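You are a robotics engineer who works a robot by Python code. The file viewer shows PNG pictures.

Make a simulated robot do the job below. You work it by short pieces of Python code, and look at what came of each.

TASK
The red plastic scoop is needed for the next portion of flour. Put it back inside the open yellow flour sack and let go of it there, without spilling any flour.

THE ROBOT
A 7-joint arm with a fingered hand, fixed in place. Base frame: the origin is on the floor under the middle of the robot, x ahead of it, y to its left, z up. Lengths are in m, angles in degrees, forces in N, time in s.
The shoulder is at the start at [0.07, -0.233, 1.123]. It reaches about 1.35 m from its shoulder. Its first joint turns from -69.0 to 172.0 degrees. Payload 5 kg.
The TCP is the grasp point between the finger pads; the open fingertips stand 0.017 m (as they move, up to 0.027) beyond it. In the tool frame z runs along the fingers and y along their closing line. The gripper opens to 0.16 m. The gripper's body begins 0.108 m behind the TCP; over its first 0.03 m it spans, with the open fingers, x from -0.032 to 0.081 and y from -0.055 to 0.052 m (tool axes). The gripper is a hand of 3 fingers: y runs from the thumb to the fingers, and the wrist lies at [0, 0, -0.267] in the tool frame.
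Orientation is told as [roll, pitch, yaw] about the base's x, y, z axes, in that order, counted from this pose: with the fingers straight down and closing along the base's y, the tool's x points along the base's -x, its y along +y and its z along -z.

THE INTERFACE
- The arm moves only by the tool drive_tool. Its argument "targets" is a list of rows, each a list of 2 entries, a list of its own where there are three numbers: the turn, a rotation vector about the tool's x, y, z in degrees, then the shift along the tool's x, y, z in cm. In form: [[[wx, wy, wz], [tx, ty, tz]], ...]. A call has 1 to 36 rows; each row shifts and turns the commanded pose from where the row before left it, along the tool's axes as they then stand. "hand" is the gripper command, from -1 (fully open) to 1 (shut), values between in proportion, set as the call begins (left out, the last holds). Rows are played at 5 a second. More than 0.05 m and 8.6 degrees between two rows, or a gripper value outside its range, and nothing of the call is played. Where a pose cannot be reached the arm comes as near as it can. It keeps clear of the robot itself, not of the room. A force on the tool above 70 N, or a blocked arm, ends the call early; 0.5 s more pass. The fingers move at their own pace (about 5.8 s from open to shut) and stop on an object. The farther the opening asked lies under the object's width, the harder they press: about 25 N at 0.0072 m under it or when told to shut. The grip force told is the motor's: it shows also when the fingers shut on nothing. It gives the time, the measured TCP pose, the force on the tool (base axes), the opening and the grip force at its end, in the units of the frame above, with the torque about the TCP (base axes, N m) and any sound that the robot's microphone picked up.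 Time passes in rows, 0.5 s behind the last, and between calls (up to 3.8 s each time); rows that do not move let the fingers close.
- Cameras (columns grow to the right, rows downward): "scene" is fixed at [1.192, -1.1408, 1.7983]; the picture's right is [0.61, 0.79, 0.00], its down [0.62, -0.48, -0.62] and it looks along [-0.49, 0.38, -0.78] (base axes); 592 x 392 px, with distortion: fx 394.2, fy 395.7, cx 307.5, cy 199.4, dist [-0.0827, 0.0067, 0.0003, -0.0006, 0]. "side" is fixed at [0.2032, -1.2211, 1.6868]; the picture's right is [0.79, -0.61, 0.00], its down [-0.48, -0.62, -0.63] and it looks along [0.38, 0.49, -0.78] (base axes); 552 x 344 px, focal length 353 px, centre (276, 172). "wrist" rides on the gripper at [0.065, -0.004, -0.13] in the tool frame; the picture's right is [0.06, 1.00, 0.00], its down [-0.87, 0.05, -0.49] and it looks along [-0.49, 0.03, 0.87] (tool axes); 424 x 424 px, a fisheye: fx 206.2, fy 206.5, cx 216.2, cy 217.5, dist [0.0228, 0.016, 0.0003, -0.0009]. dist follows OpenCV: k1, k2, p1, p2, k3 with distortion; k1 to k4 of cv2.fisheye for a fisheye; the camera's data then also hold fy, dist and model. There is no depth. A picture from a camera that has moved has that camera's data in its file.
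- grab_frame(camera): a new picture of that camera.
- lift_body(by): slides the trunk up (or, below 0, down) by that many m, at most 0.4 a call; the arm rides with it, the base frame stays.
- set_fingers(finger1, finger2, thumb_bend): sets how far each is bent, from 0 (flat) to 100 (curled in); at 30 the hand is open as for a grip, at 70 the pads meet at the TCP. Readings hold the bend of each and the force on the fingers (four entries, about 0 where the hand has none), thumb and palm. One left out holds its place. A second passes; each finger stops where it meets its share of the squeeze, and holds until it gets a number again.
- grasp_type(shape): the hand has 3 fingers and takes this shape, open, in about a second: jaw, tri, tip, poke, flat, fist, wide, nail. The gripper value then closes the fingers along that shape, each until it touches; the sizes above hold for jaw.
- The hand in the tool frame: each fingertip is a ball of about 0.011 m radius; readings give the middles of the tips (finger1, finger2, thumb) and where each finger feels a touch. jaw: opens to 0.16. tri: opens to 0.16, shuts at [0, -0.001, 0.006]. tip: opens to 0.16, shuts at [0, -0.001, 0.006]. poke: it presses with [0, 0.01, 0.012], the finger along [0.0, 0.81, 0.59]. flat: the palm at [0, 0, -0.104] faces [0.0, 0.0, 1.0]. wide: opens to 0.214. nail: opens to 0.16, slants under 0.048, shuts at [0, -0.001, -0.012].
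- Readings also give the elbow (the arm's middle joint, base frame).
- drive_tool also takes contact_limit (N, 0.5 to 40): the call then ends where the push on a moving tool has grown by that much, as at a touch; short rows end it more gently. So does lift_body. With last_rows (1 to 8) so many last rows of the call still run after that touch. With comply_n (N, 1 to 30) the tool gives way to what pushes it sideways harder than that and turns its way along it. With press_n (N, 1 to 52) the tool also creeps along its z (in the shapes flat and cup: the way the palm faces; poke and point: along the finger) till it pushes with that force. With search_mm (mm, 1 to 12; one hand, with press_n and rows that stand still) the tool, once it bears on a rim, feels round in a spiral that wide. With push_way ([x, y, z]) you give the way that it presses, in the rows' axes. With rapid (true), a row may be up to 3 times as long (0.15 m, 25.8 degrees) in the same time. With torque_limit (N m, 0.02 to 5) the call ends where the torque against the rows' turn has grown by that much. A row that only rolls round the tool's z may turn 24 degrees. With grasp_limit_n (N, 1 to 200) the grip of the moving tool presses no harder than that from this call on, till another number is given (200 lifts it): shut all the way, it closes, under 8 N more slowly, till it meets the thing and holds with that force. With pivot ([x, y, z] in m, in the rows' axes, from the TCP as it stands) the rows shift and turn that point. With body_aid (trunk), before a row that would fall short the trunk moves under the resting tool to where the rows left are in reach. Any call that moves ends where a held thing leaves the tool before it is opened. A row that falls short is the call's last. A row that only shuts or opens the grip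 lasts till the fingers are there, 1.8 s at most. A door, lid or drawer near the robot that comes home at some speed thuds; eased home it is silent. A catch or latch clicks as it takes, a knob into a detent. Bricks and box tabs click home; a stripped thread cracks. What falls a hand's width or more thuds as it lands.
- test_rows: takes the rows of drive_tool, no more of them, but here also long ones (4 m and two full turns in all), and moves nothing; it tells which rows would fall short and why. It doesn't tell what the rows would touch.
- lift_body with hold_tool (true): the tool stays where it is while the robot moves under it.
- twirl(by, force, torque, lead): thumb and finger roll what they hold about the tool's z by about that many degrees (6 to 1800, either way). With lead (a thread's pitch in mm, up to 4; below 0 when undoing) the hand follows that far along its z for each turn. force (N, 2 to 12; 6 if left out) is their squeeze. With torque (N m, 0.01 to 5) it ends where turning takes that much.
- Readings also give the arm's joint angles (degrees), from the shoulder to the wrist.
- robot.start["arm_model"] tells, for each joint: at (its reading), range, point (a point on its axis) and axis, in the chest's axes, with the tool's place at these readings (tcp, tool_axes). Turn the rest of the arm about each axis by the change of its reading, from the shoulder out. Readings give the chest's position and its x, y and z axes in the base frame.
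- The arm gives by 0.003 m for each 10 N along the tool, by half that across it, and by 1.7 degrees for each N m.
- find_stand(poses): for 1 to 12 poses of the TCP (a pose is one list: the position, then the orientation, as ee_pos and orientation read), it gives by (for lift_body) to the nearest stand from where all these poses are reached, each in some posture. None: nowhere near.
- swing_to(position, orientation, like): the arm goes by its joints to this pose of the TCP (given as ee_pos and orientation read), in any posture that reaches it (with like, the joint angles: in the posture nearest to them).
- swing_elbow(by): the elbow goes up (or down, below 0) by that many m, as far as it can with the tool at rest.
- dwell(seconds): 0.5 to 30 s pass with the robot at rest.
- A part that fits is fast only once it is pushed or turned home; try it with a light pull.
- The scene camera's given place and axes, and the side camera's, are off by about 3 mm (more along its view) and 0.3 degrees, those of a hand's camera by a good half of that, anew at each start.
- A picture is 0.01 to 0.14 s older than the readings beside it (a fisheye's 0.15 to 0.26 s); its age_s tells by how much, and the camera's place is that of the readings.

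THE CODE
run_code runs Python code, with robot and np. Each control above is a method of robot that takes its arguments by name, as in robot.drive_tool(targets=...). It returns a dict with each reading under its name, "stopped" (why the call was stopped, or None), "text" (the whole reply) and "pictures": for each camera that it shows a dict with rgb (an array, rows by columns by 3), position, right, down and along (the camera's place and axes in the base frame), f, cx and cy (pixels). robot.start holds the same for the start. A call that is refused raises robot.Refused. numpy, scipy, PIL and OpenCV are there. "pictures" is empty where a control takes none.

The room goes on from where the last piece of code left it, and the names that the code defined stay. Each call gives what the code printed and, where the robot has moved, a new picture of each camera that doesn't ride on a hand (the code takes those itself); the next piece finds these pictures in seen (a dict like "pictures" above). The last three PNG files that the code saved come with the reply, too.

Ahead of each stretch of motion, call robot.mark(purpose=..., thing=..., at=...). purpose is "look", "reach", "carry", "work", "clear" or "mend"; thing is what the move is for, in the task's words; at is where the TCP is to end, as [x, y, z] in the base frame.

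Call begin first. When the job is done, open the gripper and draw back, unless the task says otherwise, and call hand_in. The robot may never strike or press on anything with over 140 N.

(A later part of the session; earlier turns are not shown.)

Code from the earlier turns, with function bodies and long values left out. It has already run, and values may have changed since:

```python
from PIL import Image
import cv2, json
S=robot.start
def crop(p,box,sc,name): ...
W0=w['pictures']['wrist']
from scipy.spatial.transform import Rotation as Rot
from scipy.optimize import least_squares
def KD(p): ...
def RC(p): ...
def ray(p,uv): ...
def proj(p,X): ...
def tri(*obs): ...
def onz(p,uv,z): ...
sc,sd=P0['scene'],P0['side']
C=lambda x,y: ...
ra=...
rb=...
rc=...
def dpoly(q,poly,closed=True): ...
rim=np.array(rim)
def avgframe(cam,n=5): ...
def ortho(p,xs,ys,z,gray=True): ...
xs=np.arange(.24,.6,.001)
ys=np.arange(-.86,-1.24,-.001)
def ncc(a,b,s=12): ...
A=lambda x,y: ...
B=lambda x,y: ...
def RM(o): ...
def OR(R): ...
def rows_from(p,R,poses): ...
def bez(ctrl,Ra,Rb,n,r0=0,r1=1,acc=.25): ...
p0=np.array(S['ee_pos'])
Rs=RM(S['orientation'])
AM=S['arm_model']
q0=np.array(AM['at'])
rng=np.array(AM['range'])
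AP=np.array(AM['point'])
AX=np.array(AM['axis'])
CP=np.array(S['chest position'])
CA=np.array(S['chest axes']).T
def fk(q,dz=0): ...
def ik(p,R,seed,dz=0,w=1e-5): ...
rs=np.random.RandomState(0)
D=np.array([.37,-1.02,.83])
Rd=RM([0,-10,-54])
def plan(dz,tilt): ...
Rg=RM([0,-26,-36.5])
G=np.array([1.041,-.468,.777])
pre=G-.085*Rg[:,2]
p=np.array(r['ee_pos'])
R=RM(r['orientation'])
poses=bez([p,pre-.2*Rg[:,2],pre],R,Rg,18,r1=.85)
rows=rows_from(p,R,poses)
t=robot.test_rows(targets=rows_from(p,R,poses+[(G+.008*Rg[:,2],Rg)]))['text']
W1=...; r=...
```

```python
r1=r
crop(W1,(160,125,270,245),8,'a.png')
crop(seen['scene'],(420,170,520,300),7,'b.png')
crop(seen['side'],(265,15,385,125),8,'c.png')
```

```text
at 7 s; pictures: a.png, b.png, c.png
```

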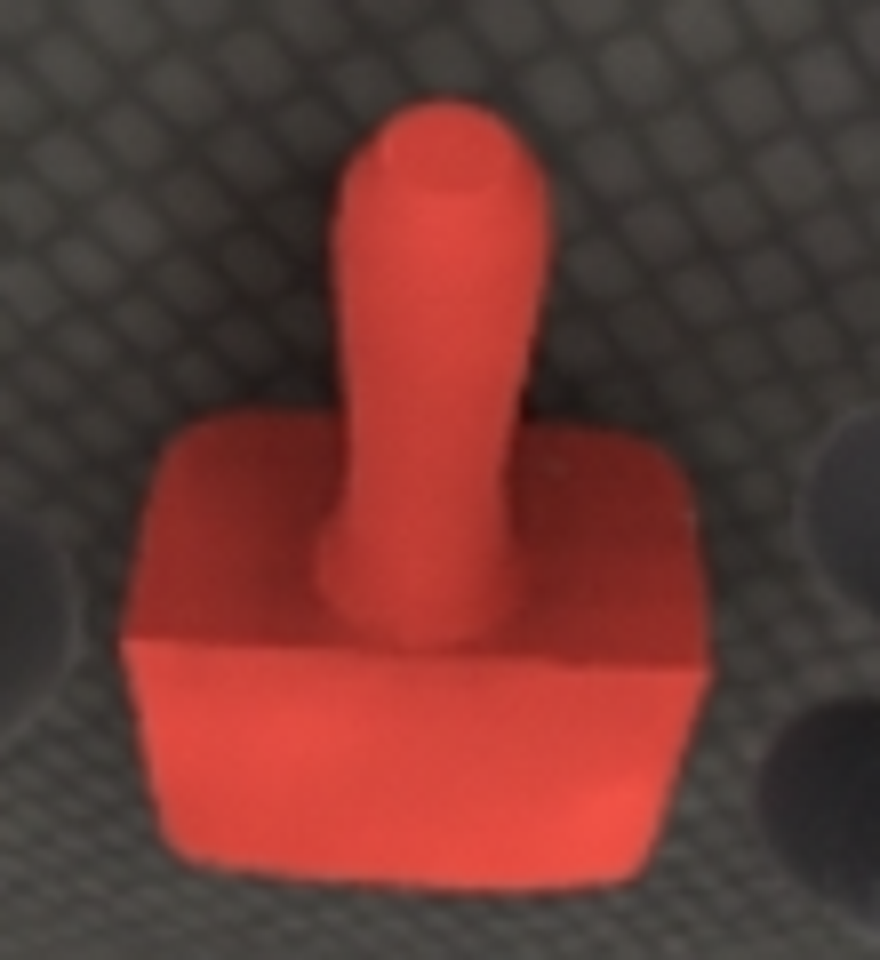

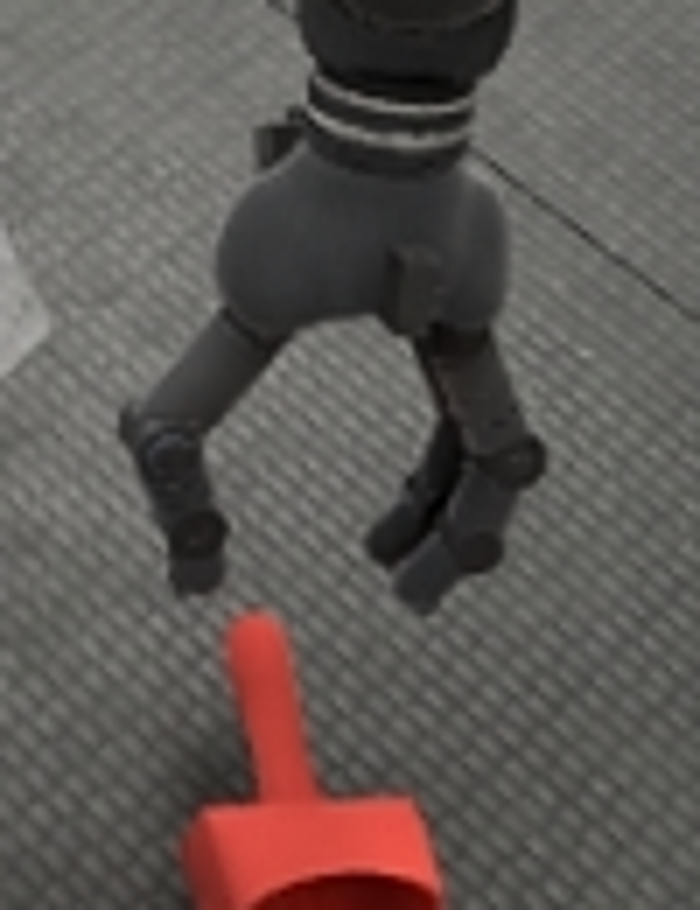

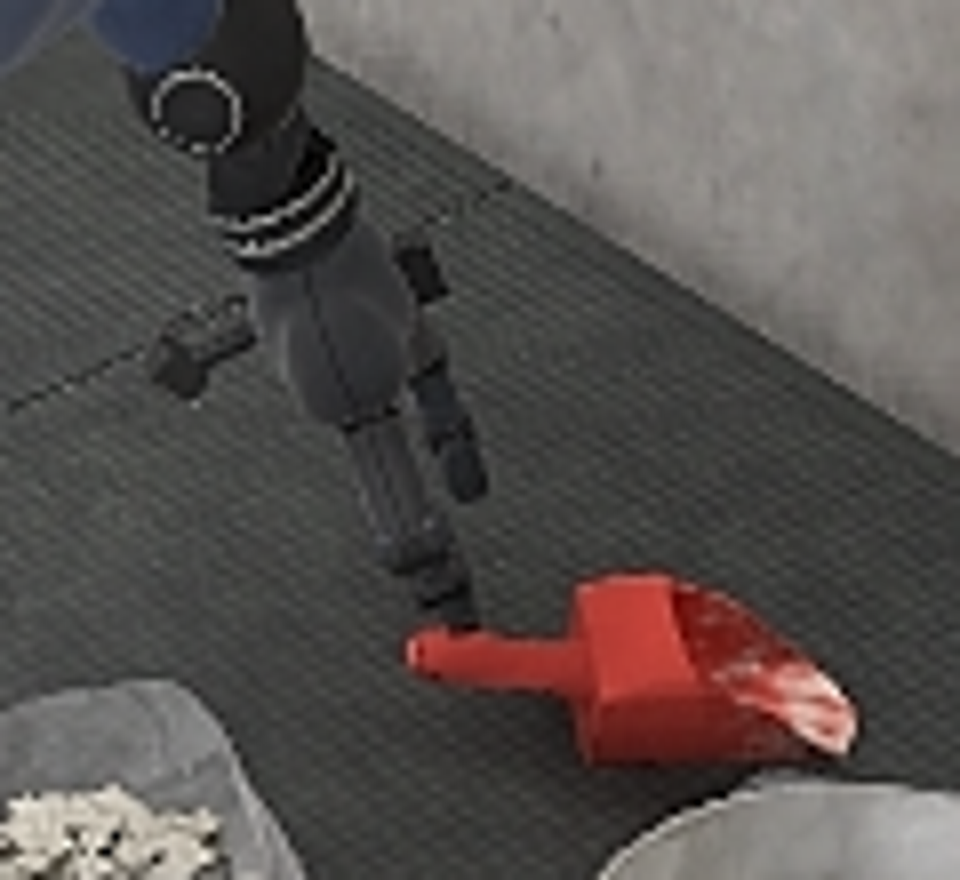

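```python
A=lambda x,y:(420+x/9-.5,245+y/9-.5)
B=lambda x,y:(305+x/12-.5,70+y/12-.5)
C=lambda x,y:(160+x/8-.5,125+y/8-.5)
def triw(*obs):
    X0=tri(*obs)[0]
    r=least_squares(lambda X:np.concatenate([proj(p,X)[0]-uv for p,uv in obs]),X0);return r.x,r.fun.round(1)
F={}
p1=np.array(r1['ee_pos']);R1=RM(r1['orientation'])
for n,a,b,c in [('hend',(324,128),(140,315),(448,147)),('hroot',(378,395),(395,345),(420,565)),('tbR',(266,362),(420,390),(124,640)),('tbL',(530,352),(385,218),(712,670))]:
    X,e=triw((sc,A(*a)),(sd,B(*b)),(W1,C(*c)));F[n]=X;print(n,X,e,R1.T@(X-p1), tri((sc,A(*a)),(W1,C(*c)))[0],tri((sd,B(*b)),(W1,C(*c)))[0])
ax=F['hroot']-F['hend'];L=np.linalg.norm(ax);ax/=L
print(L,np.degrees(np.arctan2(ax[1],ax[0])),np.degrees(np.arcsin(ax[2])))
d=F['tbL']-F['tbR'];print(np.linalg.norm(d),np.degrees(np.arctan2(d[1],d[0]))-90)
for l,rr in [((332,235),(552,235)),((343,360),(530,368)),((350,470),(506,478))]:
    a=ray(W1,C(*l))[1];b=ray(W1,C(*rr))[1];m=(a+b)/np.linalg.norm(a+b)
    t=np.linalg.lstsq(np.c_[m,-ax],F['hend']-W1['position'],rcond=None)[0]
    print('s',t[1],'dia',t[0]*np.linalg.norm(a-b),W1['position']+t[0]*m)
# check fixed cameras against the fingertips
tips=np.array(r1['fingertips'])@R1.T+p1
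print((proj(sc,tips)+.5-[420,170])*7,(proj(sd,tips)+.5-[265,15])*8,(proj(W1,tips)+.5)*2)
print((proj(sd,W1['position'])+.5-[265,15])*8)
```

```text
hend [ 1.0013 -0.4417  0.7854] [-1.5 -0.  -1.   0.5  0.5  0.5] [ 0.0368 -0.0043  0.0568] [ 1.0025 -0.4404  0.7861] [ 1.0032 -0.4427  0.7858]
hroot [ 1.0731 -0.4941  0.7711] [-1.3 -0.  -0.3  0.5  0.6  0.4] [-0.0369 -0.0039  0.1085] [ 1.074  -0.4932  0.7714] [ 1.0732 -0.4943  0.7721]
tbR [ 1.0453 -0.5276  0.7912] [-1.8  0.2 -0.9 -0.   0.7  0.5] [-0.0434 -0.0474  0.0892] [ 1.046  -0.5256  0.7924] [ 1.0468 -0.5297  0.7902]
tbL [ 1.098  -0.457   0.7897] [-1.1  0.6 -0.8  0.2  0.5  0.4] [-0.0434  0.0407  0.0907] [ 1.0979 -0.4556  0.7908] [ 1.1006 -0.4581  0.7886]
0.09005688903583217 -36.0880718527165 -9.14749705403757
0.0881955840575224 -36.77312276719408
s 0.013942536565920266 dia 0.026002932594389416 [ 1.0121 -0.4503  0.7831]
s 0.03870178258255865 dia 0.02440996866747575 [ 1.0321 -0.4644  0.7792]
s 0.06407268039308281 dia 0.022392621827643993 [ 1.0522 -0.4793  0.7752]
[[388.5427 546.9445]
 [417.6816 589.8291]
 [197.0432 571.9432]] [[400.9881 503.05  ]
 [459.6392 481.3583]
 [445.9028 603.9427]] [[556.0625 382.6558]
 [540.4774 451.6544]
 [319.4968 403.6876]]
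[[195.7926 386.9452]]
at 7 s; pictures: none, as the robot has not moved
```

```python
H=F['hend']+.052*ax
print(H)
for tilt in (18,20,21,22,23,24,25,26):
    Rg=RM([0,-tilt,-36.3]);G=H-.0055*Rg[:,2]+.0005*Rg[:,1]
    poses=bez([p1,G-.04*Rg[:,2],G],R1,Rg,6,r1=.8)
    print(tilt,G,robot.test_rows(targets=rows_from(p1,R1,poses+[(G+[-.002,0,.02],Rg),(G+[-.02,0,.1],Rg)]))['text'].split('\n')[0][:150])
```

```text
[ 1.0428 -0.472   0.7771]
18 [ 1.0417 -0.4706  0.7823] would fall short: row 5, 6, 7 (row 5: joint 1, 2 at its end (1 is at the shoulder); short by 0.018 m and 1.0 degrees; another posture of the arm reach
20 [ 1.0416 -0.4705  0.7823] every row is in reach
21 [ 1.0415 -0.4704  0.7822] every row is in reach
22 [ 1.0414 -0.4703  0.7822] every row is in reach
23 [ 1.0413 -0.4703  0.7822] every row is in reach
24 [ 1.0413 -0.4702  0.7821] every row is in reach
25 [ 1.0412 -0.4702  0.7821] every row is in reach
26 [ 1.0411 -0.4701  0.782 ] every row is in reach
at 7 s; pictures: scene, side
```

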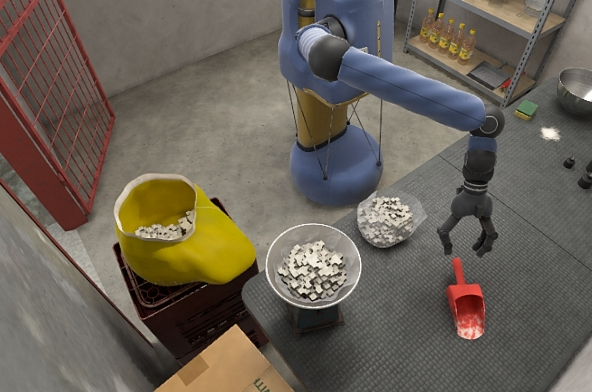

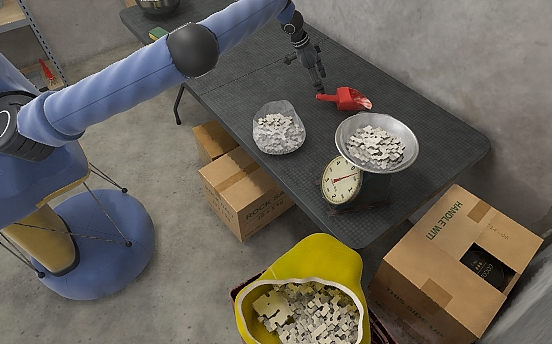

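```python
Rg=RM([0,-22,-36.3]);G=H-.0045*Rg[:,2]+.0007*Rg[:,1]
poses=bez([p1,G-.04*Rg[:,2],G],R1,Rg,7,r1=.8)
robot.mark(purpose='reach',thing='red plastic scoop',at=G.tolist())
r=robot.drive_tool(targets=rows_from(p1,R1,poses),hand=.45);print(r['text'],G)
if r['stopped'] is None and np.linalg.norm(np.array(r['ee_pos'])-G)<.003:
    r=robot.drive_tool(targets=[[[0,0,0],[0,0,0]]],hand=1);print(r['text'])
W2=robot.grab_frame(camera='wrist')['pictures']['wrist'];crop(W2,(0,0,424,424),2,'c.png')
crop(robot.grab_frame(camera='scene')['pictures']['scene'],(410,200,530,350),6,'a.png')
crop(robot.grab_frame(camera='side')['pictures']['side'],(275,15,395,125),8,'b.png')
```

```text
time: 8.8
ee_pos: [1.042, -0.4717, 0.7829]
orientation: [-0.1, -22.1, -36.2]
wrist_force: [0.6, 1.2, -0.6]
wrist_torque: [-0.03, -0.02, 0.0]
grip_width: 0.0437
gripper_force: 0.1
shape: jaw
bend: [59.0, 59.0, 59.0]
finger forces: [0.1, 0.0, 0.0, 0.0, 0.0, 0.0]
fingertips: [[0.0148, 0.0324, 0.0065], [-0.0148, 0.032, 0.0079], [-0.0002, -0.034, 0.0045]]
joint angles: [-65.9, 146.5, 56.8, 64.9, -71.4, 5.6, 66.5]
elbow: [0.5197, -0.5198, 1.1637]
joints allow a turn about the tool's z of: [100.0, -230.0]
trunk travel left (down, up): [-0.373, 0.567]
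chest position: [0.0065, -0.0044, 0.983]
chest axes: [[1.0, 0.0, -0.0054], [0.0, 1.0, 0.0043], [0.0054, -0.0043, 1.0]] [ 1.0418 -0.4704  0.7813]
time: 10.8
ee_pos: [1.0423, -0.4719, 0.7831]
orientation: [0.0, -22.3, -36.3]
wrist_force: [0.0, 0.1, 0.3]
mean force: [0.17, -0.01, 0.1]
wrist_torque: [-0.03, -0.07, 0.04]
grip_width: 0.0145
gripper_force: 24.8
shape: jaw
bend: [68.0, 67.0, 65.0]
finger forces: [11.2, 13.2, 0.0, 0.0, 24.1, 0.0]
fingertips: [[0.0153, 0.0152, 0.0061], [-0.0156, 0.0168, 0.0066], [0.0002, -0.0205, 0.0042]]
touch: [[0.0128, 0.008, 0.003], [-0.0154, 0.0097, 0.0082], [-0.0002, -0.0119, 0.0041]]
joint angles: [-65.9, 146.4, 56.8, 65.0, -71.3, 5.4, 66.6]
elbow: [0.5197, -0.5198, 1.1637]
joints allow a turn about the tool's z of: [100.0, -230.0]
trunk travel left (down, up): [-0.373, 0.567]
chest position: [0.0064, -0.0044, 0.9829]
chest axes: [[1.0, 0.0, -0.0053], [0.0, 1.0, 0.0043], [0.0053, -0.0043, 1.0]]
at 11 s; pictures: scene, side, c.png, a.png, b.png
```

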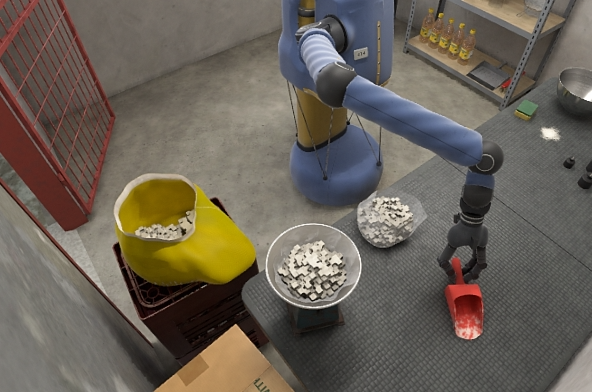

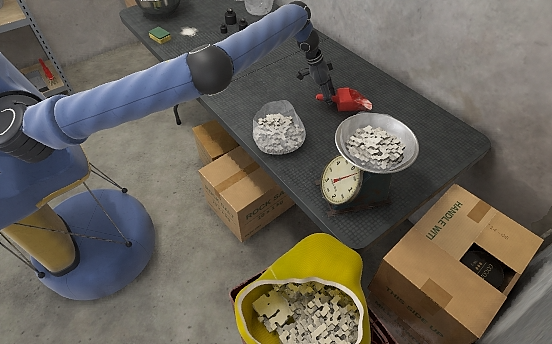

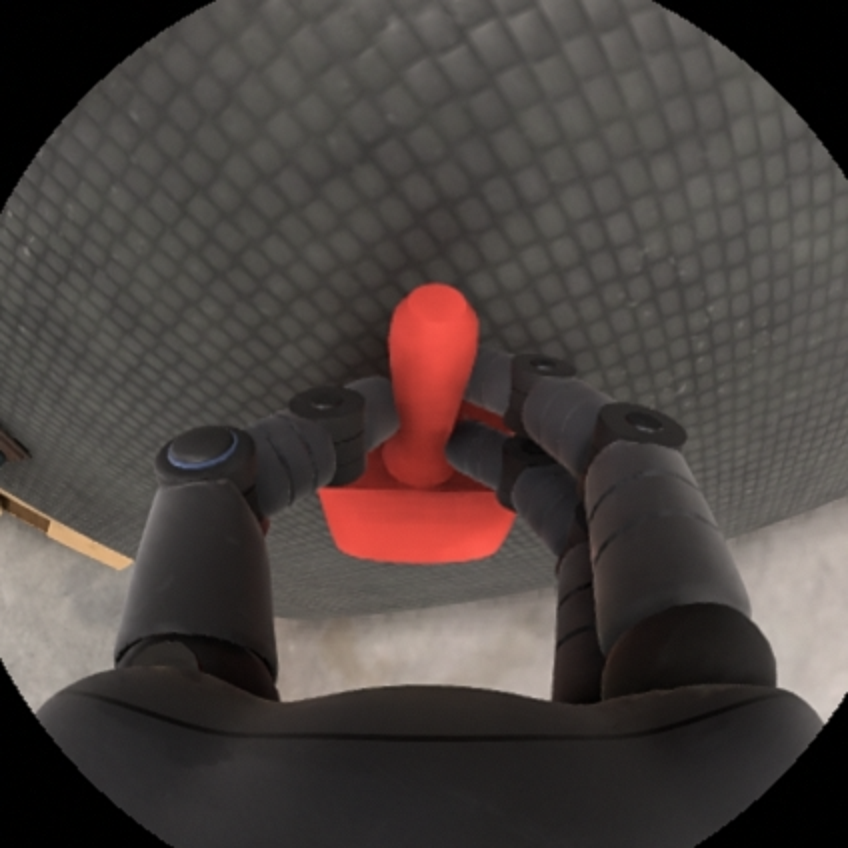

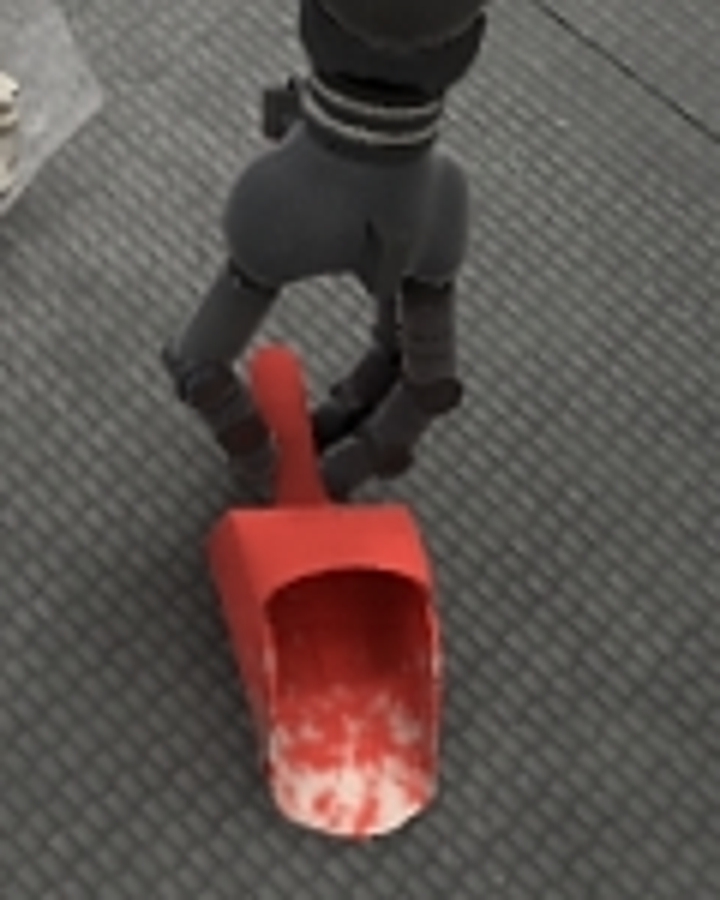

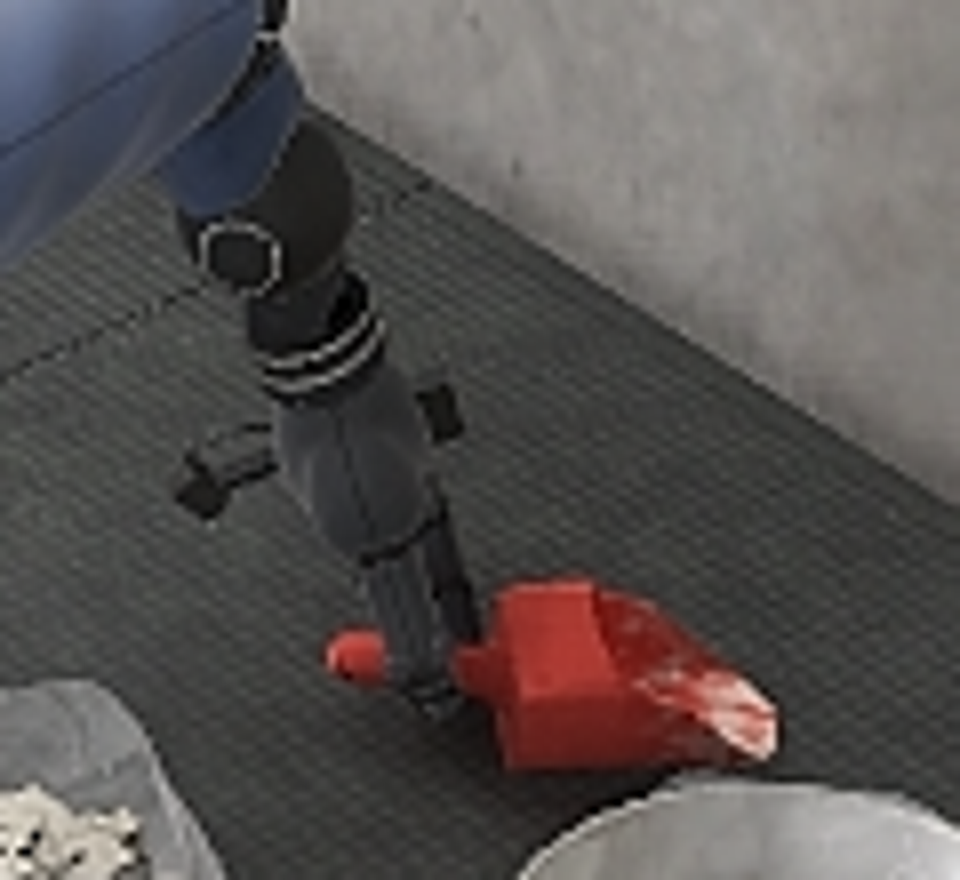

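```python
r2=r;pG=np.array(r2['ee_pos']);RG=RM(r2['orientation'])
L1=G+[-.035,0,.12]
robot.mark(purpose='carry',thing='red plastic scoop',at=L1.tolist())
poses=bez([G,G+[-.005,0,.06],L1],Rg,Rg,7,acc=.35)
r=robot.drive_tool(targets=rows_from(G,Rg,poses));print(r['text'])
W3=robot.grab_frame(camera='wrist')['pictures']['wrist'];crop(W3,(0,0,424,424),2,'c.png')
s3=robot.grab_frame(camera='scene')['pictures']['scene'];d3=robot.grab_frame(camera='side')['pictures']['side']
crop(s3,(410,170,530,320),6,'a.png')
crop(d3,(275,0,395,110),8,'b.png')
```

```text
time: 12.8
ee_pos: [1.0072, -0.4714, 0.901]
orientation: [0.0, -22.0, -36.2]
wrist_force: [-0.4, 0.1, -0.4]
wrist_torque: [0.06, 0.06, -0.02]
grip_width: 0.0144
gripper_force: 24.9
shape: jaw
bend: [68.0, 67.0, 65.0]
finger forces: [10.9, 10.7, 0.0, 0.0, 22.9, 0.1]
fingertips: [[0.0153, 0.0152, 0.0061], [-0.0156, 0.0168, 0.0066], [0.0002, -0.0205, 0.0042]]
touch: [[0.0127, 0.0097, 0.0036], [-0.014, 0.0101, 0.0098], [0.0001, -0.0099, 0.0041]]
joint angles: [-56.1, 146.3, 54.0, 68.0, -76.6, 10.9, 66.3]
elbow: [0.4859, -0.5179, 1.2321]
joints allow a turn about the tool's z of: [110.0, -230.0]
trunk travel left (down, up): [-0.373, 0.567]
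chest position: [0.0044, -0.0047, 0.9813]
chest axes: [[1.0, 0.0, -0.0052], [0.0, 1.0, 0.0044], [0.0052, -0.0044, 1.0]]
at 13 s; pictures: scene, side, c.png, a.png, b.png
```

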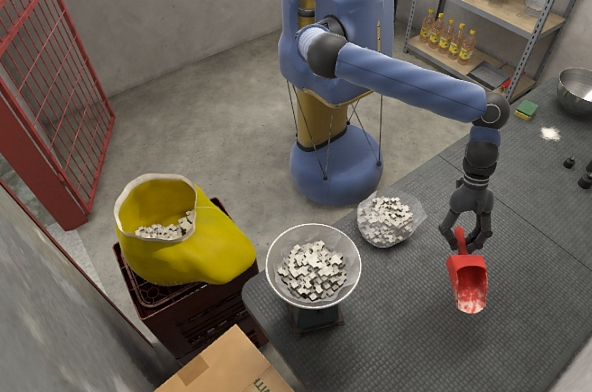

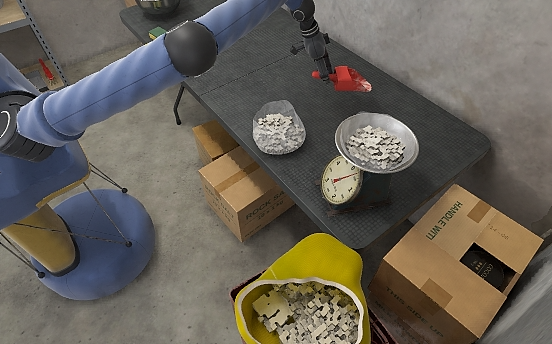

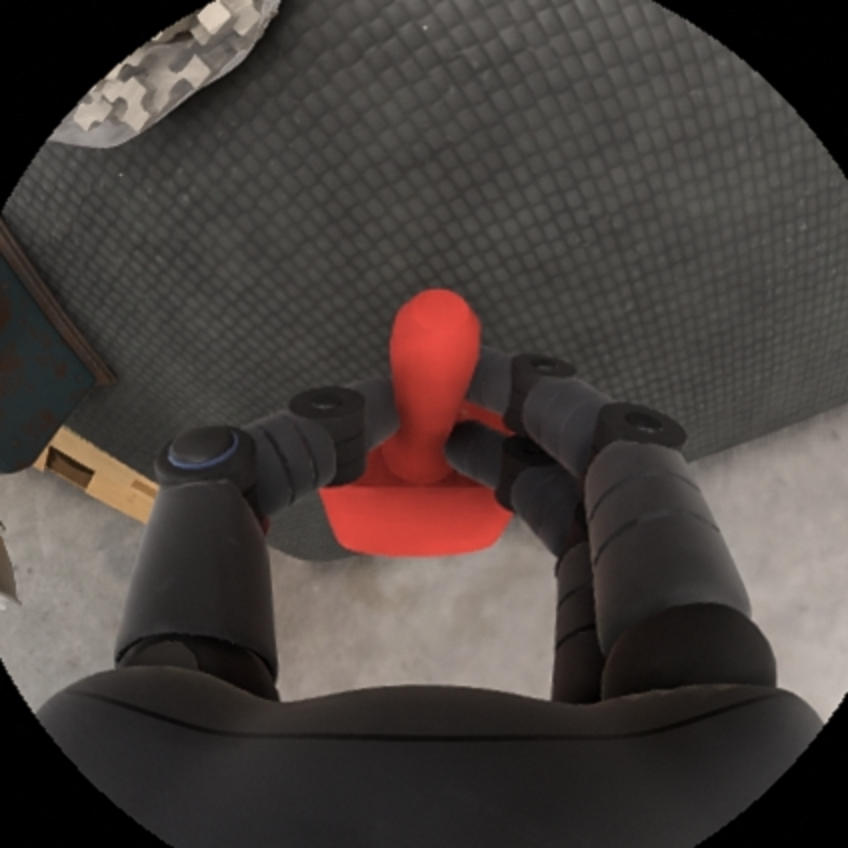

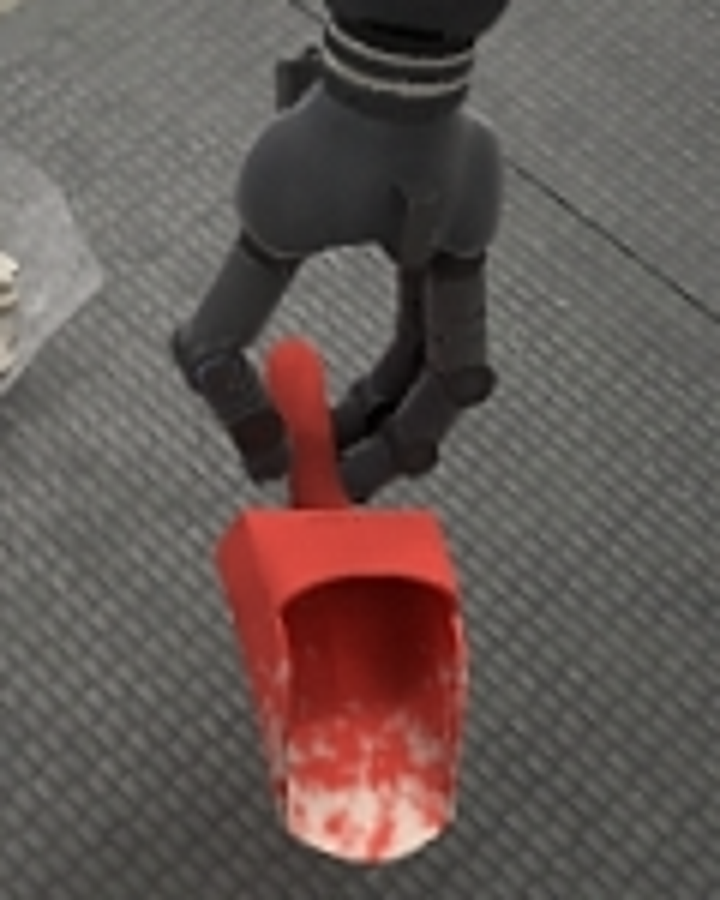

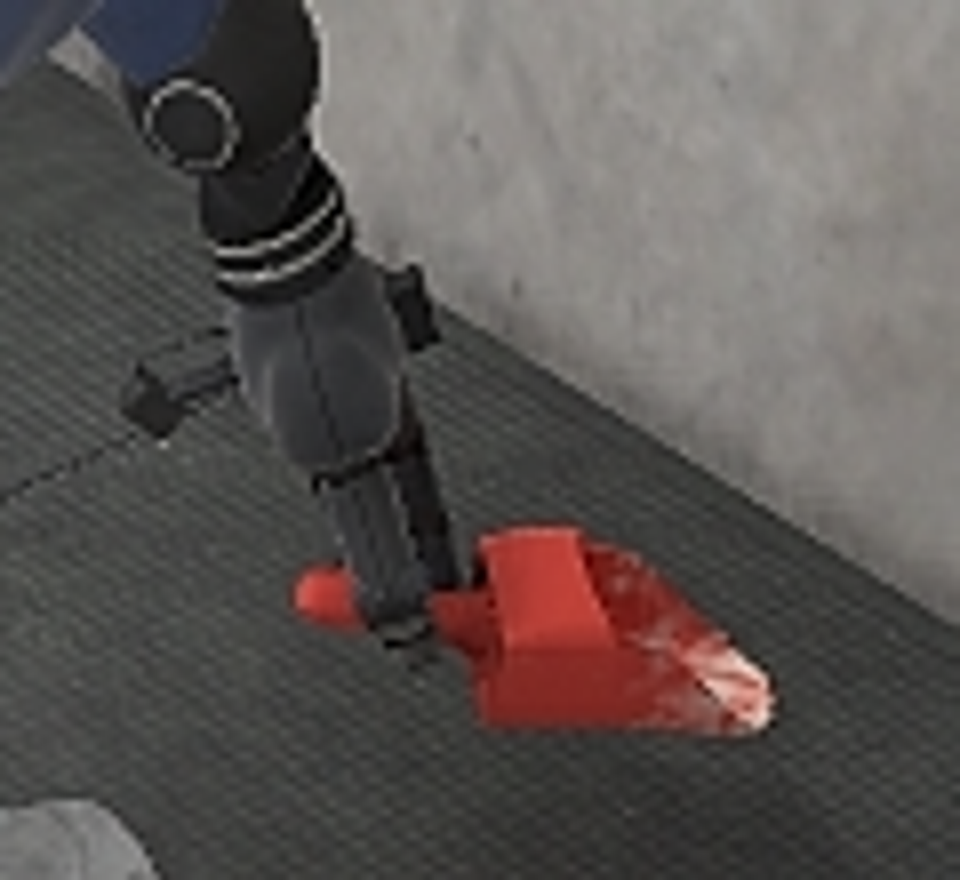

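```python
r3=r;p3=np.array(r3['ee_pos']);R3=RM(r3['orientation'])
A=lambda x,y:(410+x/6-.5-1.3,170+y/6-.5)
B=lambda x,y:(275+x/8-.5-.7,0+y/8-.5+.3)
T={}
for n,a,b in [('hend',(294,350),(300,596)),('tbR',(247,511),(507,650)),('tbL',(438,513),(480,542)),('tip',(372,862),(772,695)),('tipR',(288,826),(757,732)),('tipL',(454,822),(725,640))]:
    X,e=triw((s3,A(*a)),(d3,B(*b)));T[n]=R3.T@(X-p3);print(n,X,e,T[n])
# bottom back corners from the wrist picture taken before the grasp
C=lambda x,y:(160+x/8-.5,125+y/8-.5)
fw=np.array([np.cos(np.radians(-36.5)),np.sin(np.radians(-36.5)),0])
for c in [(230,410),(620,432)]:
    o,d=ray(W1,C(*c));print('bottom',o+d*((F['tbR']-o)@fw)/(d@fw))
HV=np.array([.367,-1.018,1.075]);Rh=RM([0,-22,-57])
poses=bez([L1,L1+[-.08,0,.2],[.56,-.56,1.12],[.40,-.85,1.13],HV],Rg,Rh,30,acc=.25)
for p,R in poses[::2]:
    P=np.array([p+R@v for v in T.values()])
    print(p,'bowl horiz',(np.linalg.norm(P[:,:2]-[.84,-.852],axis=1).min()-.12).round(3),'low',P[:,2].min().round(3))
rows=rows_from(L1,Rg,poses);print(max(np.linalg.norm(x[1]) for x in rows))
print(robot.test_rows(targets=rows_from(L1,Rg,poses+[(HV-[0,0,.26],Rh)]))['text'])
```

```text
hend [ 0.9669 -0.442   0.9059] [-0.2  0.4 -0.3 -0.4] [ 0.0444 -0.0001 -0.0232]
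tbR [ 1.0098 -0.5303  0.9103] [-0.4  0.6 -0.6 -0.8] [-0.0377 -0.046   0.0052]
tbL [ 1.0628 -0.4589  0.904 ] [-0.3  0.5 -0.5 -0.7] [-0.0359  0.0429  0.0112]
tip [ 1.1435 -0.5813  0.8529] [-0.3  0.4 -0.5 -0.6] [-0.1441 -0.0082  0.1101]
tipR [ 1.1107 -0.6006  0.8593] [-0.3  0.4 -0.5 -0.6] [-0.1326 -0.0431  0.0985]
tipL [ 1.1548 -0.5401  0.8547] [-0.3  0.4 -0.5 -0.6] [-0.1307  0.0318  0.1028]
bottom [ 1.0508 -0.5201  0.7405]
bottom [ 1.0899 -0.4672  0.7399]
[ 1.0045 -0.4704  0.9068] bowl horiz 0.243 low 0.859
[ 0.9914 -0.4713  0.9317] bowl horiz 0.236 low 0.884
[ 0.9603 -0.476   0.9703] bowl horiz 0.208 low 0.922
[ 0.9051 -0.4897  1.0134] bowl horiz 0.158 low 0.965
[ 0.8359 -0.514   1.0483] bowl horiz 0.098 low 1.0
[ 0.7653 -0.5461  1.0727] bowl horiz 0.046 low 1.025
[ 0.6962 -0.5853  1.0897] bowl horiz 0.018 low 1.042
[ 0.6301 -0.6312  1.101 ] bowl horiz 0.01 low 1.053
[ 0.5682 -0.6835  1.1077] bowl horiz 0.038 low 1.06
[ 0.5117 -0.7419  1.1104] bowl horiz 0.082 low 1.062
[ 0.4617 -0.8059  1.1092] bowl horiz 0.142 low 1.061
[ 0.4194 -0.8752  1.1036] bowl horiz 0.208 low 1.056
[ 0.39   -0.9397  1.0942] bowl horiz 0.269 low 1.046
[ 0.3746 -0.986   1.0842] bowl horiz 0.31 low 1.036
[ 0.3681 -1.0124  1.0768] bowl horiz 0.328 low 1.029
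4.066244941302983
every row is in reach
fingertips at the last pose, as now bent (base frame): [[0.372, -1.001, 0.804], [0.389, -1.023, 0.814], [0.35, -1.031, 0.811]]
at 13 s; pictures: scene, side
```

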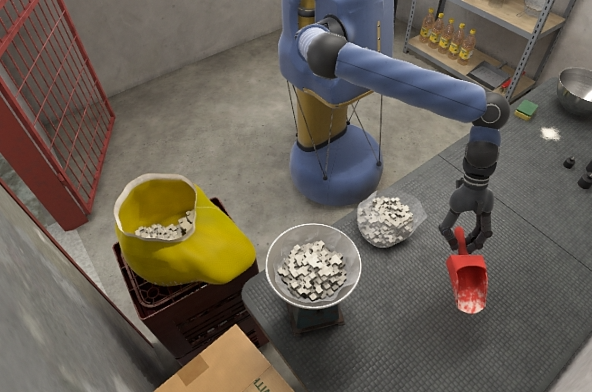

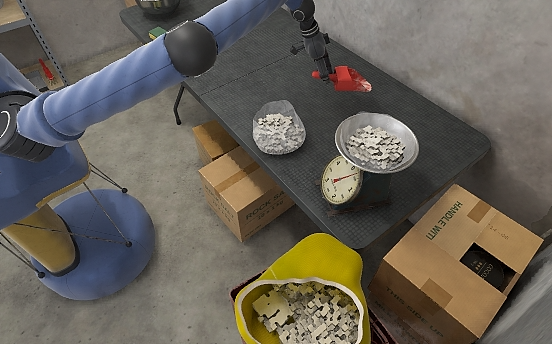

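```python
HV=np.array([.365,-1.015,1.06])
poses=bez([L1,L1+[-.09,0.01,.2],[.52,-.54,1.12],[.39,-.85,1.13],HV],Rg,Rh,31,acc=.25)
rows=rows_from(L1,Rg,poses)
t=robot.test_rows(targets=rows)['text'];print(t)
if t.startswith('every'):
    robot.mark(purpose='carry',thing='red plastic scoop',at=HV.tolist())
    r=robot.drive_tool(targets=rows);print(r['text'])
    W4=robot.grab_frame(camera='wrist')['pictures']['wrist'];crop(W4,(0,0,424,424),3,'c.png')
    s4=robot.grab_frame(camera='scene')['pictures']['scene'];d4=robot.grab_frame(camera='side')['pictures']['side']
    crop(s4,(60,80,280,300),5,'a.png')
    crop(d4,(195,194,415,344),5,'b.png')
```

```text
every row is in reach
fingertips at the last pose, as now bent (base frame): [[0.369, -0.997, 1.049], [0.386, -1.019, 1.059], [0.347, -1.027, 1.056]]
time: 19.5
ee_pos: [0.3629, -1.0156, 1.0601]
orientation: [0.0, -22.1, -57.1]
wrist_force: [0.4, -0.2, -0.6]
wrist_torque: [0.03, 0.01, 0.03]
grip_width: 0.0146
gripper_force: 25.1
shape: jaw
bend: [68.0, 67.0, 65.0]
finger forces: [11.8, 10.6, 0.0, 0.0, 23.4, 0.1]
fingertips: [[0.0153, 0.0152, 0.0061], [-0.015, 0.016, 0.0059], [0.0002, -0.0205, 0.0042]]
touch: [[0.0137, 0.0081, 0.0031], [-0.0136, 0.0096, 0.0093], [-0.0009, -0.0112, 0.0038]]
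joint angles: [25.7, 134.3, -33.1, 86.1, -72.4, 25.6, 40.8]
elbow: [-0.0651, -0.6478, 1.3371]
joints allow a turn about the tool's z of: [130.0, -220.0]
trunk travel left (down, up): [-0.373, 0.567]
chest position: [0.0007, -0.0057, 0.9819]
chest axes: [[1.0, -0.0001, -0.0008], [0.0001, 1.0, 0.0065], [0.0008, -0.0065, 1.0]]
at 19 s; pictures: scene, side, c.png, a.png, b.png
```

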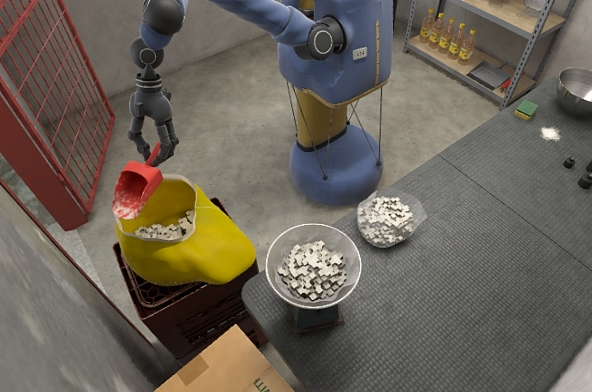

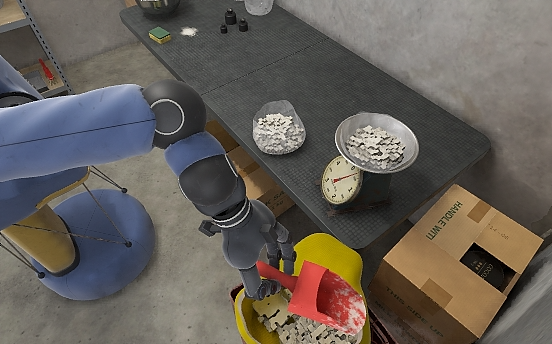

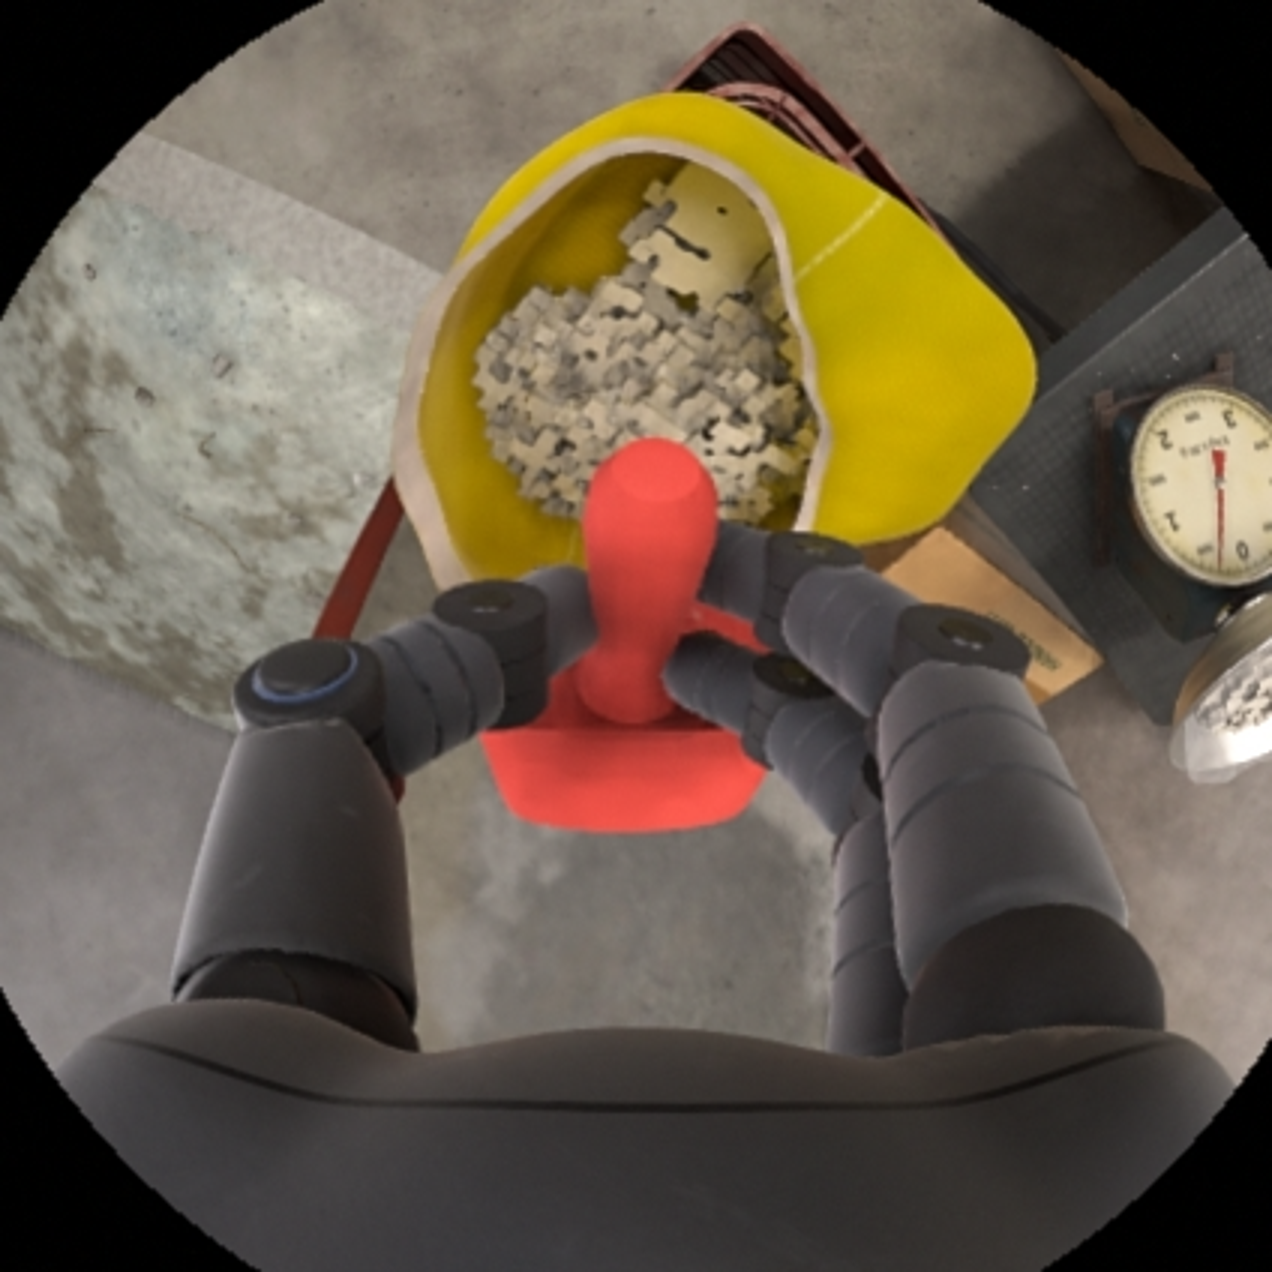

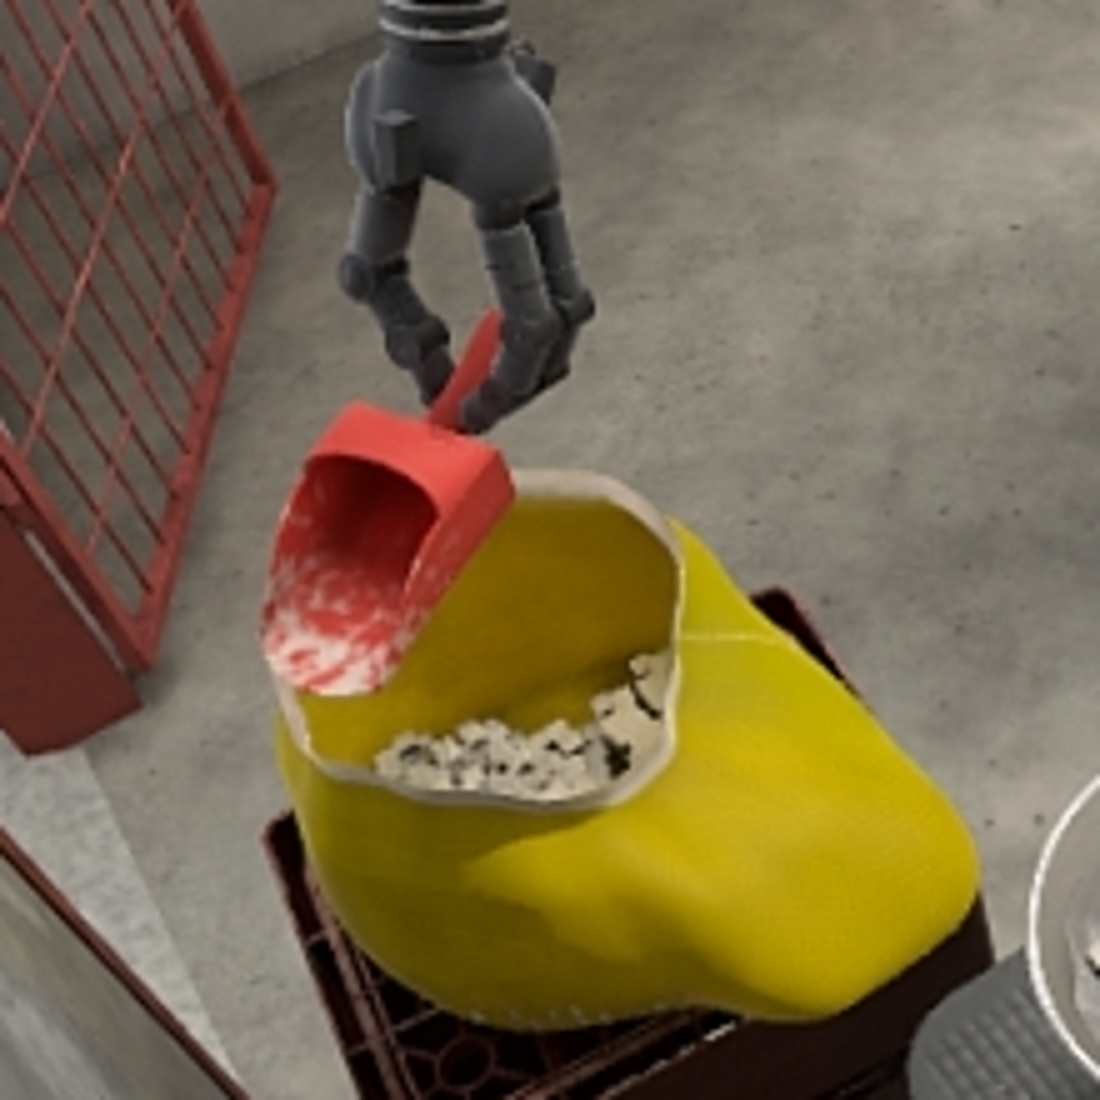

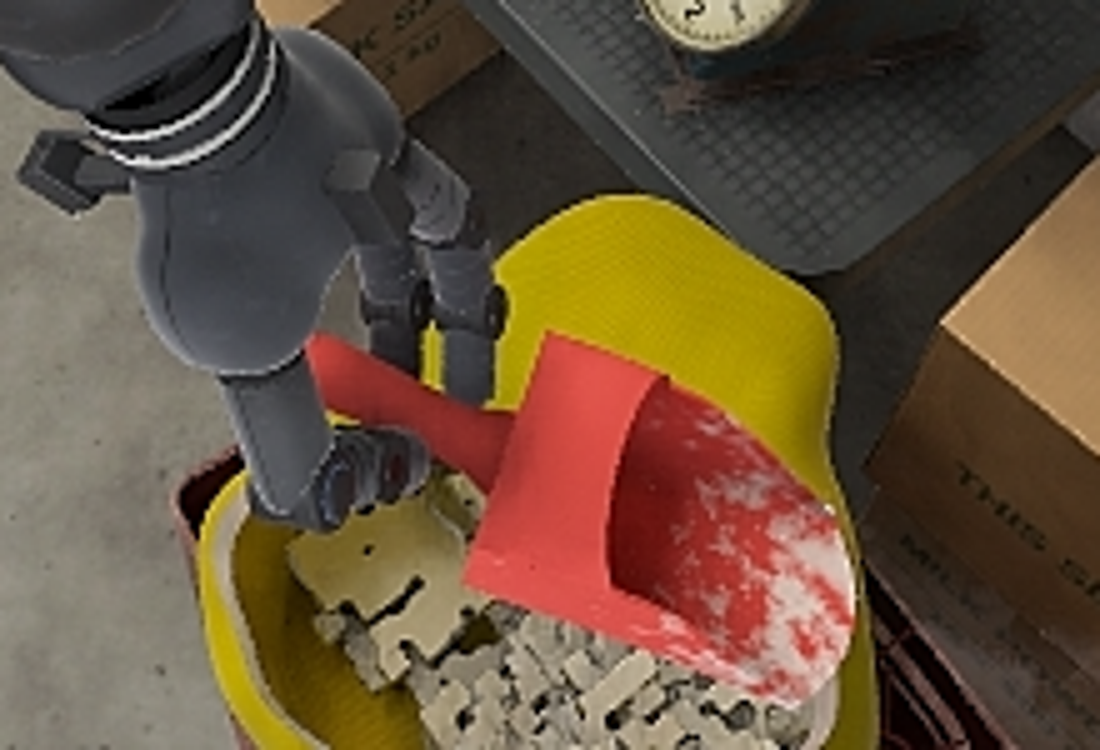

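```python
r4=r;p4=np.array(r4['ee_pos']);R4=RM(r4['orientation'])
E=lambda x,y:(x/3-.5,y/3-.5)
re_=np.array([E(*q) for q in [(438,590),(410,525),(393,465),(398,395),(415,325),(450,272),(500,225),(550,178),(600,147),(650,140),(700,150),(750,180),(780,225),(795,280),(812,345),(818,395),(830,435),(820,490),(812,530)]])
# smooth closed rim curve fitted to all four views
th=np.linspace(0,2*np.pi,160,endpoint=False)
def basis(t,n): return np.column_stack([np.ones_like(t)]+[f(k*t) for k in range(1,n+1) for f in (np.cos,np.sin)])
c0=np.array([.395,-1.06]);good=np.delete(rim,[9,13],0)
tg=np.arctan2(good[:,1]-c0[1],good[:,0]-c0[0]);NR,NZ=6,4
a0=np.r_[np.linalg.lstsq(basis(tg,3),np.linalg.norm(good[:,:2]-c0,axis=1),rcond=None)[0],np.zeros(2*(NR-3)),np.linalg.lstsq(basis(tg,2),good[:,2],rcond=None)[0],np.zeros(2*(NZ-2))]
def curve(a):
    rr=basis(th,NR)@a[:2*NR+1];return np.c_[c0[0]+rr*np.cos(th),c0[1]+rr*np.sin(th),basis(th,NZ)@a[2*NR+1:]]
def res(a):
    Cv=curve(a);o=[]
    for p,pts in ((sc,ra),(sd,rb),(W0,rc),(W4,re_)):
        u=proj(p,Cv);o+=[dpoly(q,u) for q in pts]
    return np.r_[o,100*(a-a0)]
fit=least_squares(res,a0,x_scale=.01,max_nfev=40);RIM=curve(fit.x);print(np.sqrt((fit.fun[:-len(a0)]**2).mean()));print(RIM[::8])
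zs=np.arange(.735,.83,.002)
O=[[ortho(p,xs,ys,z) for z in zs] for p in (sd,W0,W4)]
N1=np.array([ncc(a,b,9) for a,b in zip(O[0],O[2])]);N2=np.array([ncc(a,b,9) for a,b in zip(O[1],O[2])])
N=N1+N2;Z=zs[N.argmax(0)];Q=N.max(0)
print('     ',' '.join('%5.2f'%x for x in xs[60:300:20]))
for j in range(80,360,20):
    print('%5.2f'%ys[j],' '.join(('%5.3f'%Z[j,i] if Q[j,i]>.55 else '  -  ') for i in range(60,300,20)))
ims=[]
for p in (W4,W0):
    o=np.clip(ortho(p,xs,ys,.785,False),0,255).astype(np.uint8).copy()
    px=lambda X:(int((X[0]-.24)*1000),int((-.86-X[1])*1000))
    for X in RIM: cv2.circle(o,px(X),1,(255,0,0),-1)
    for v in T.values(): cv2.circle(o,px(p4+R4@v),2,(0,0,255),-1)
    ims.append(o)
Image.fromarray(np.hstack(ims)).resize((1440,760),Image.BICUBIC).save('a.png')
```

```text
1.0011613772037011
[[ 0.5095 -1.06    0.8755]
 [ 0.4943 -1.0277  0.855 ]
 [ 0.4716 -1.0044  0.8512]
 [ 0.4474 -0.9879  0.8567]
 [ 0.4231 -0.9736  0.8608]
 [ 0.395  -0.9539  0.8621]
 [ 0.355  -0.9368  0.8686]
 [ 0.3119 -0.9456  0.8853]
 [ 0.2857 -0.9806  0.9072]
 [ 0.2758 -1.0213  0.9246]
 [ 0.2746 -1.06    0.9345]
 [ 0.2852 -1.0957  0.9417]
 [ 0.3063 -1.1244  0.9503]
 [ 0.3319 -1.1469  0.9578]
 [ 0.3607 -1.1657  0.96  ]
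 [ 0.395  -1.1799  0.9574]
 [ 0.4347 -1.1821  0.9537]
 [ 0.4708 -1.1644  0.9479]
 [ 0.4953 -1.1329  0.9332]
 [ 0.509  -1.097   0.9063]]
       0.30  0.32  0.34  0.36  0.38  0.40  0.42  0.44  0.46  0.48  0.50  0.52
-0.94   -     -     -     -     -     -   0.823 0.819   -     -     -     -  
-0.96   -     -     -     -     -     -     -     -     -     -   0.825 0.793
-0.98 0.829   -   0.757 0.829 0.761 0.805   -     -     -     -   0.783 0.827
-1.00 0.829 0.751 0.757 0.761 0.761 0.763 0.767   -   0.789   -     -     -  
-1.02 0.829 0.755 0.755 0.759 0.759 0.759 0.765   -   0.783   -     -     -  
-1.04 0.765 0.753 0.753 0.759 0.755 0.753 0.765   -   0.783 0.779   -     -  
-1.06 0.735 0.737 0.747 0.759 0.759 0.755 0.767 0.783 0.787 0.787 0.789   -  
-1.08 0.735 0.735 0.753 0.765 0.767 0.769 0.781 0.785 0.791 0.789 0.785 0.827
-1.10 0.737 0.757   -   0.807   -   0.791 0.793 0.791 0.787 0.785 0.783 0.813
-1.12 0.735   -   0.777 0.803   -   0.791 0.791   -     -     -   0.781 0.779
-1.14 0.761 0.767 0.773 0.791 0.795 0.795   -   0.805   -     -   0.741 0.763
-1.16 0.761 0.763 0.769 0.789 0.787 0.793   -     -   0.825 0.765   -     -  
-1.18 0.759 0.761 0.771 0.783 0.785 0.791   -     -     -     -     -     -  
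-1.20   -   0.763 0.767 0.781 0.781 0.785 0.797   -     -     -     -     -
at 19 s; pictures: a.png
```

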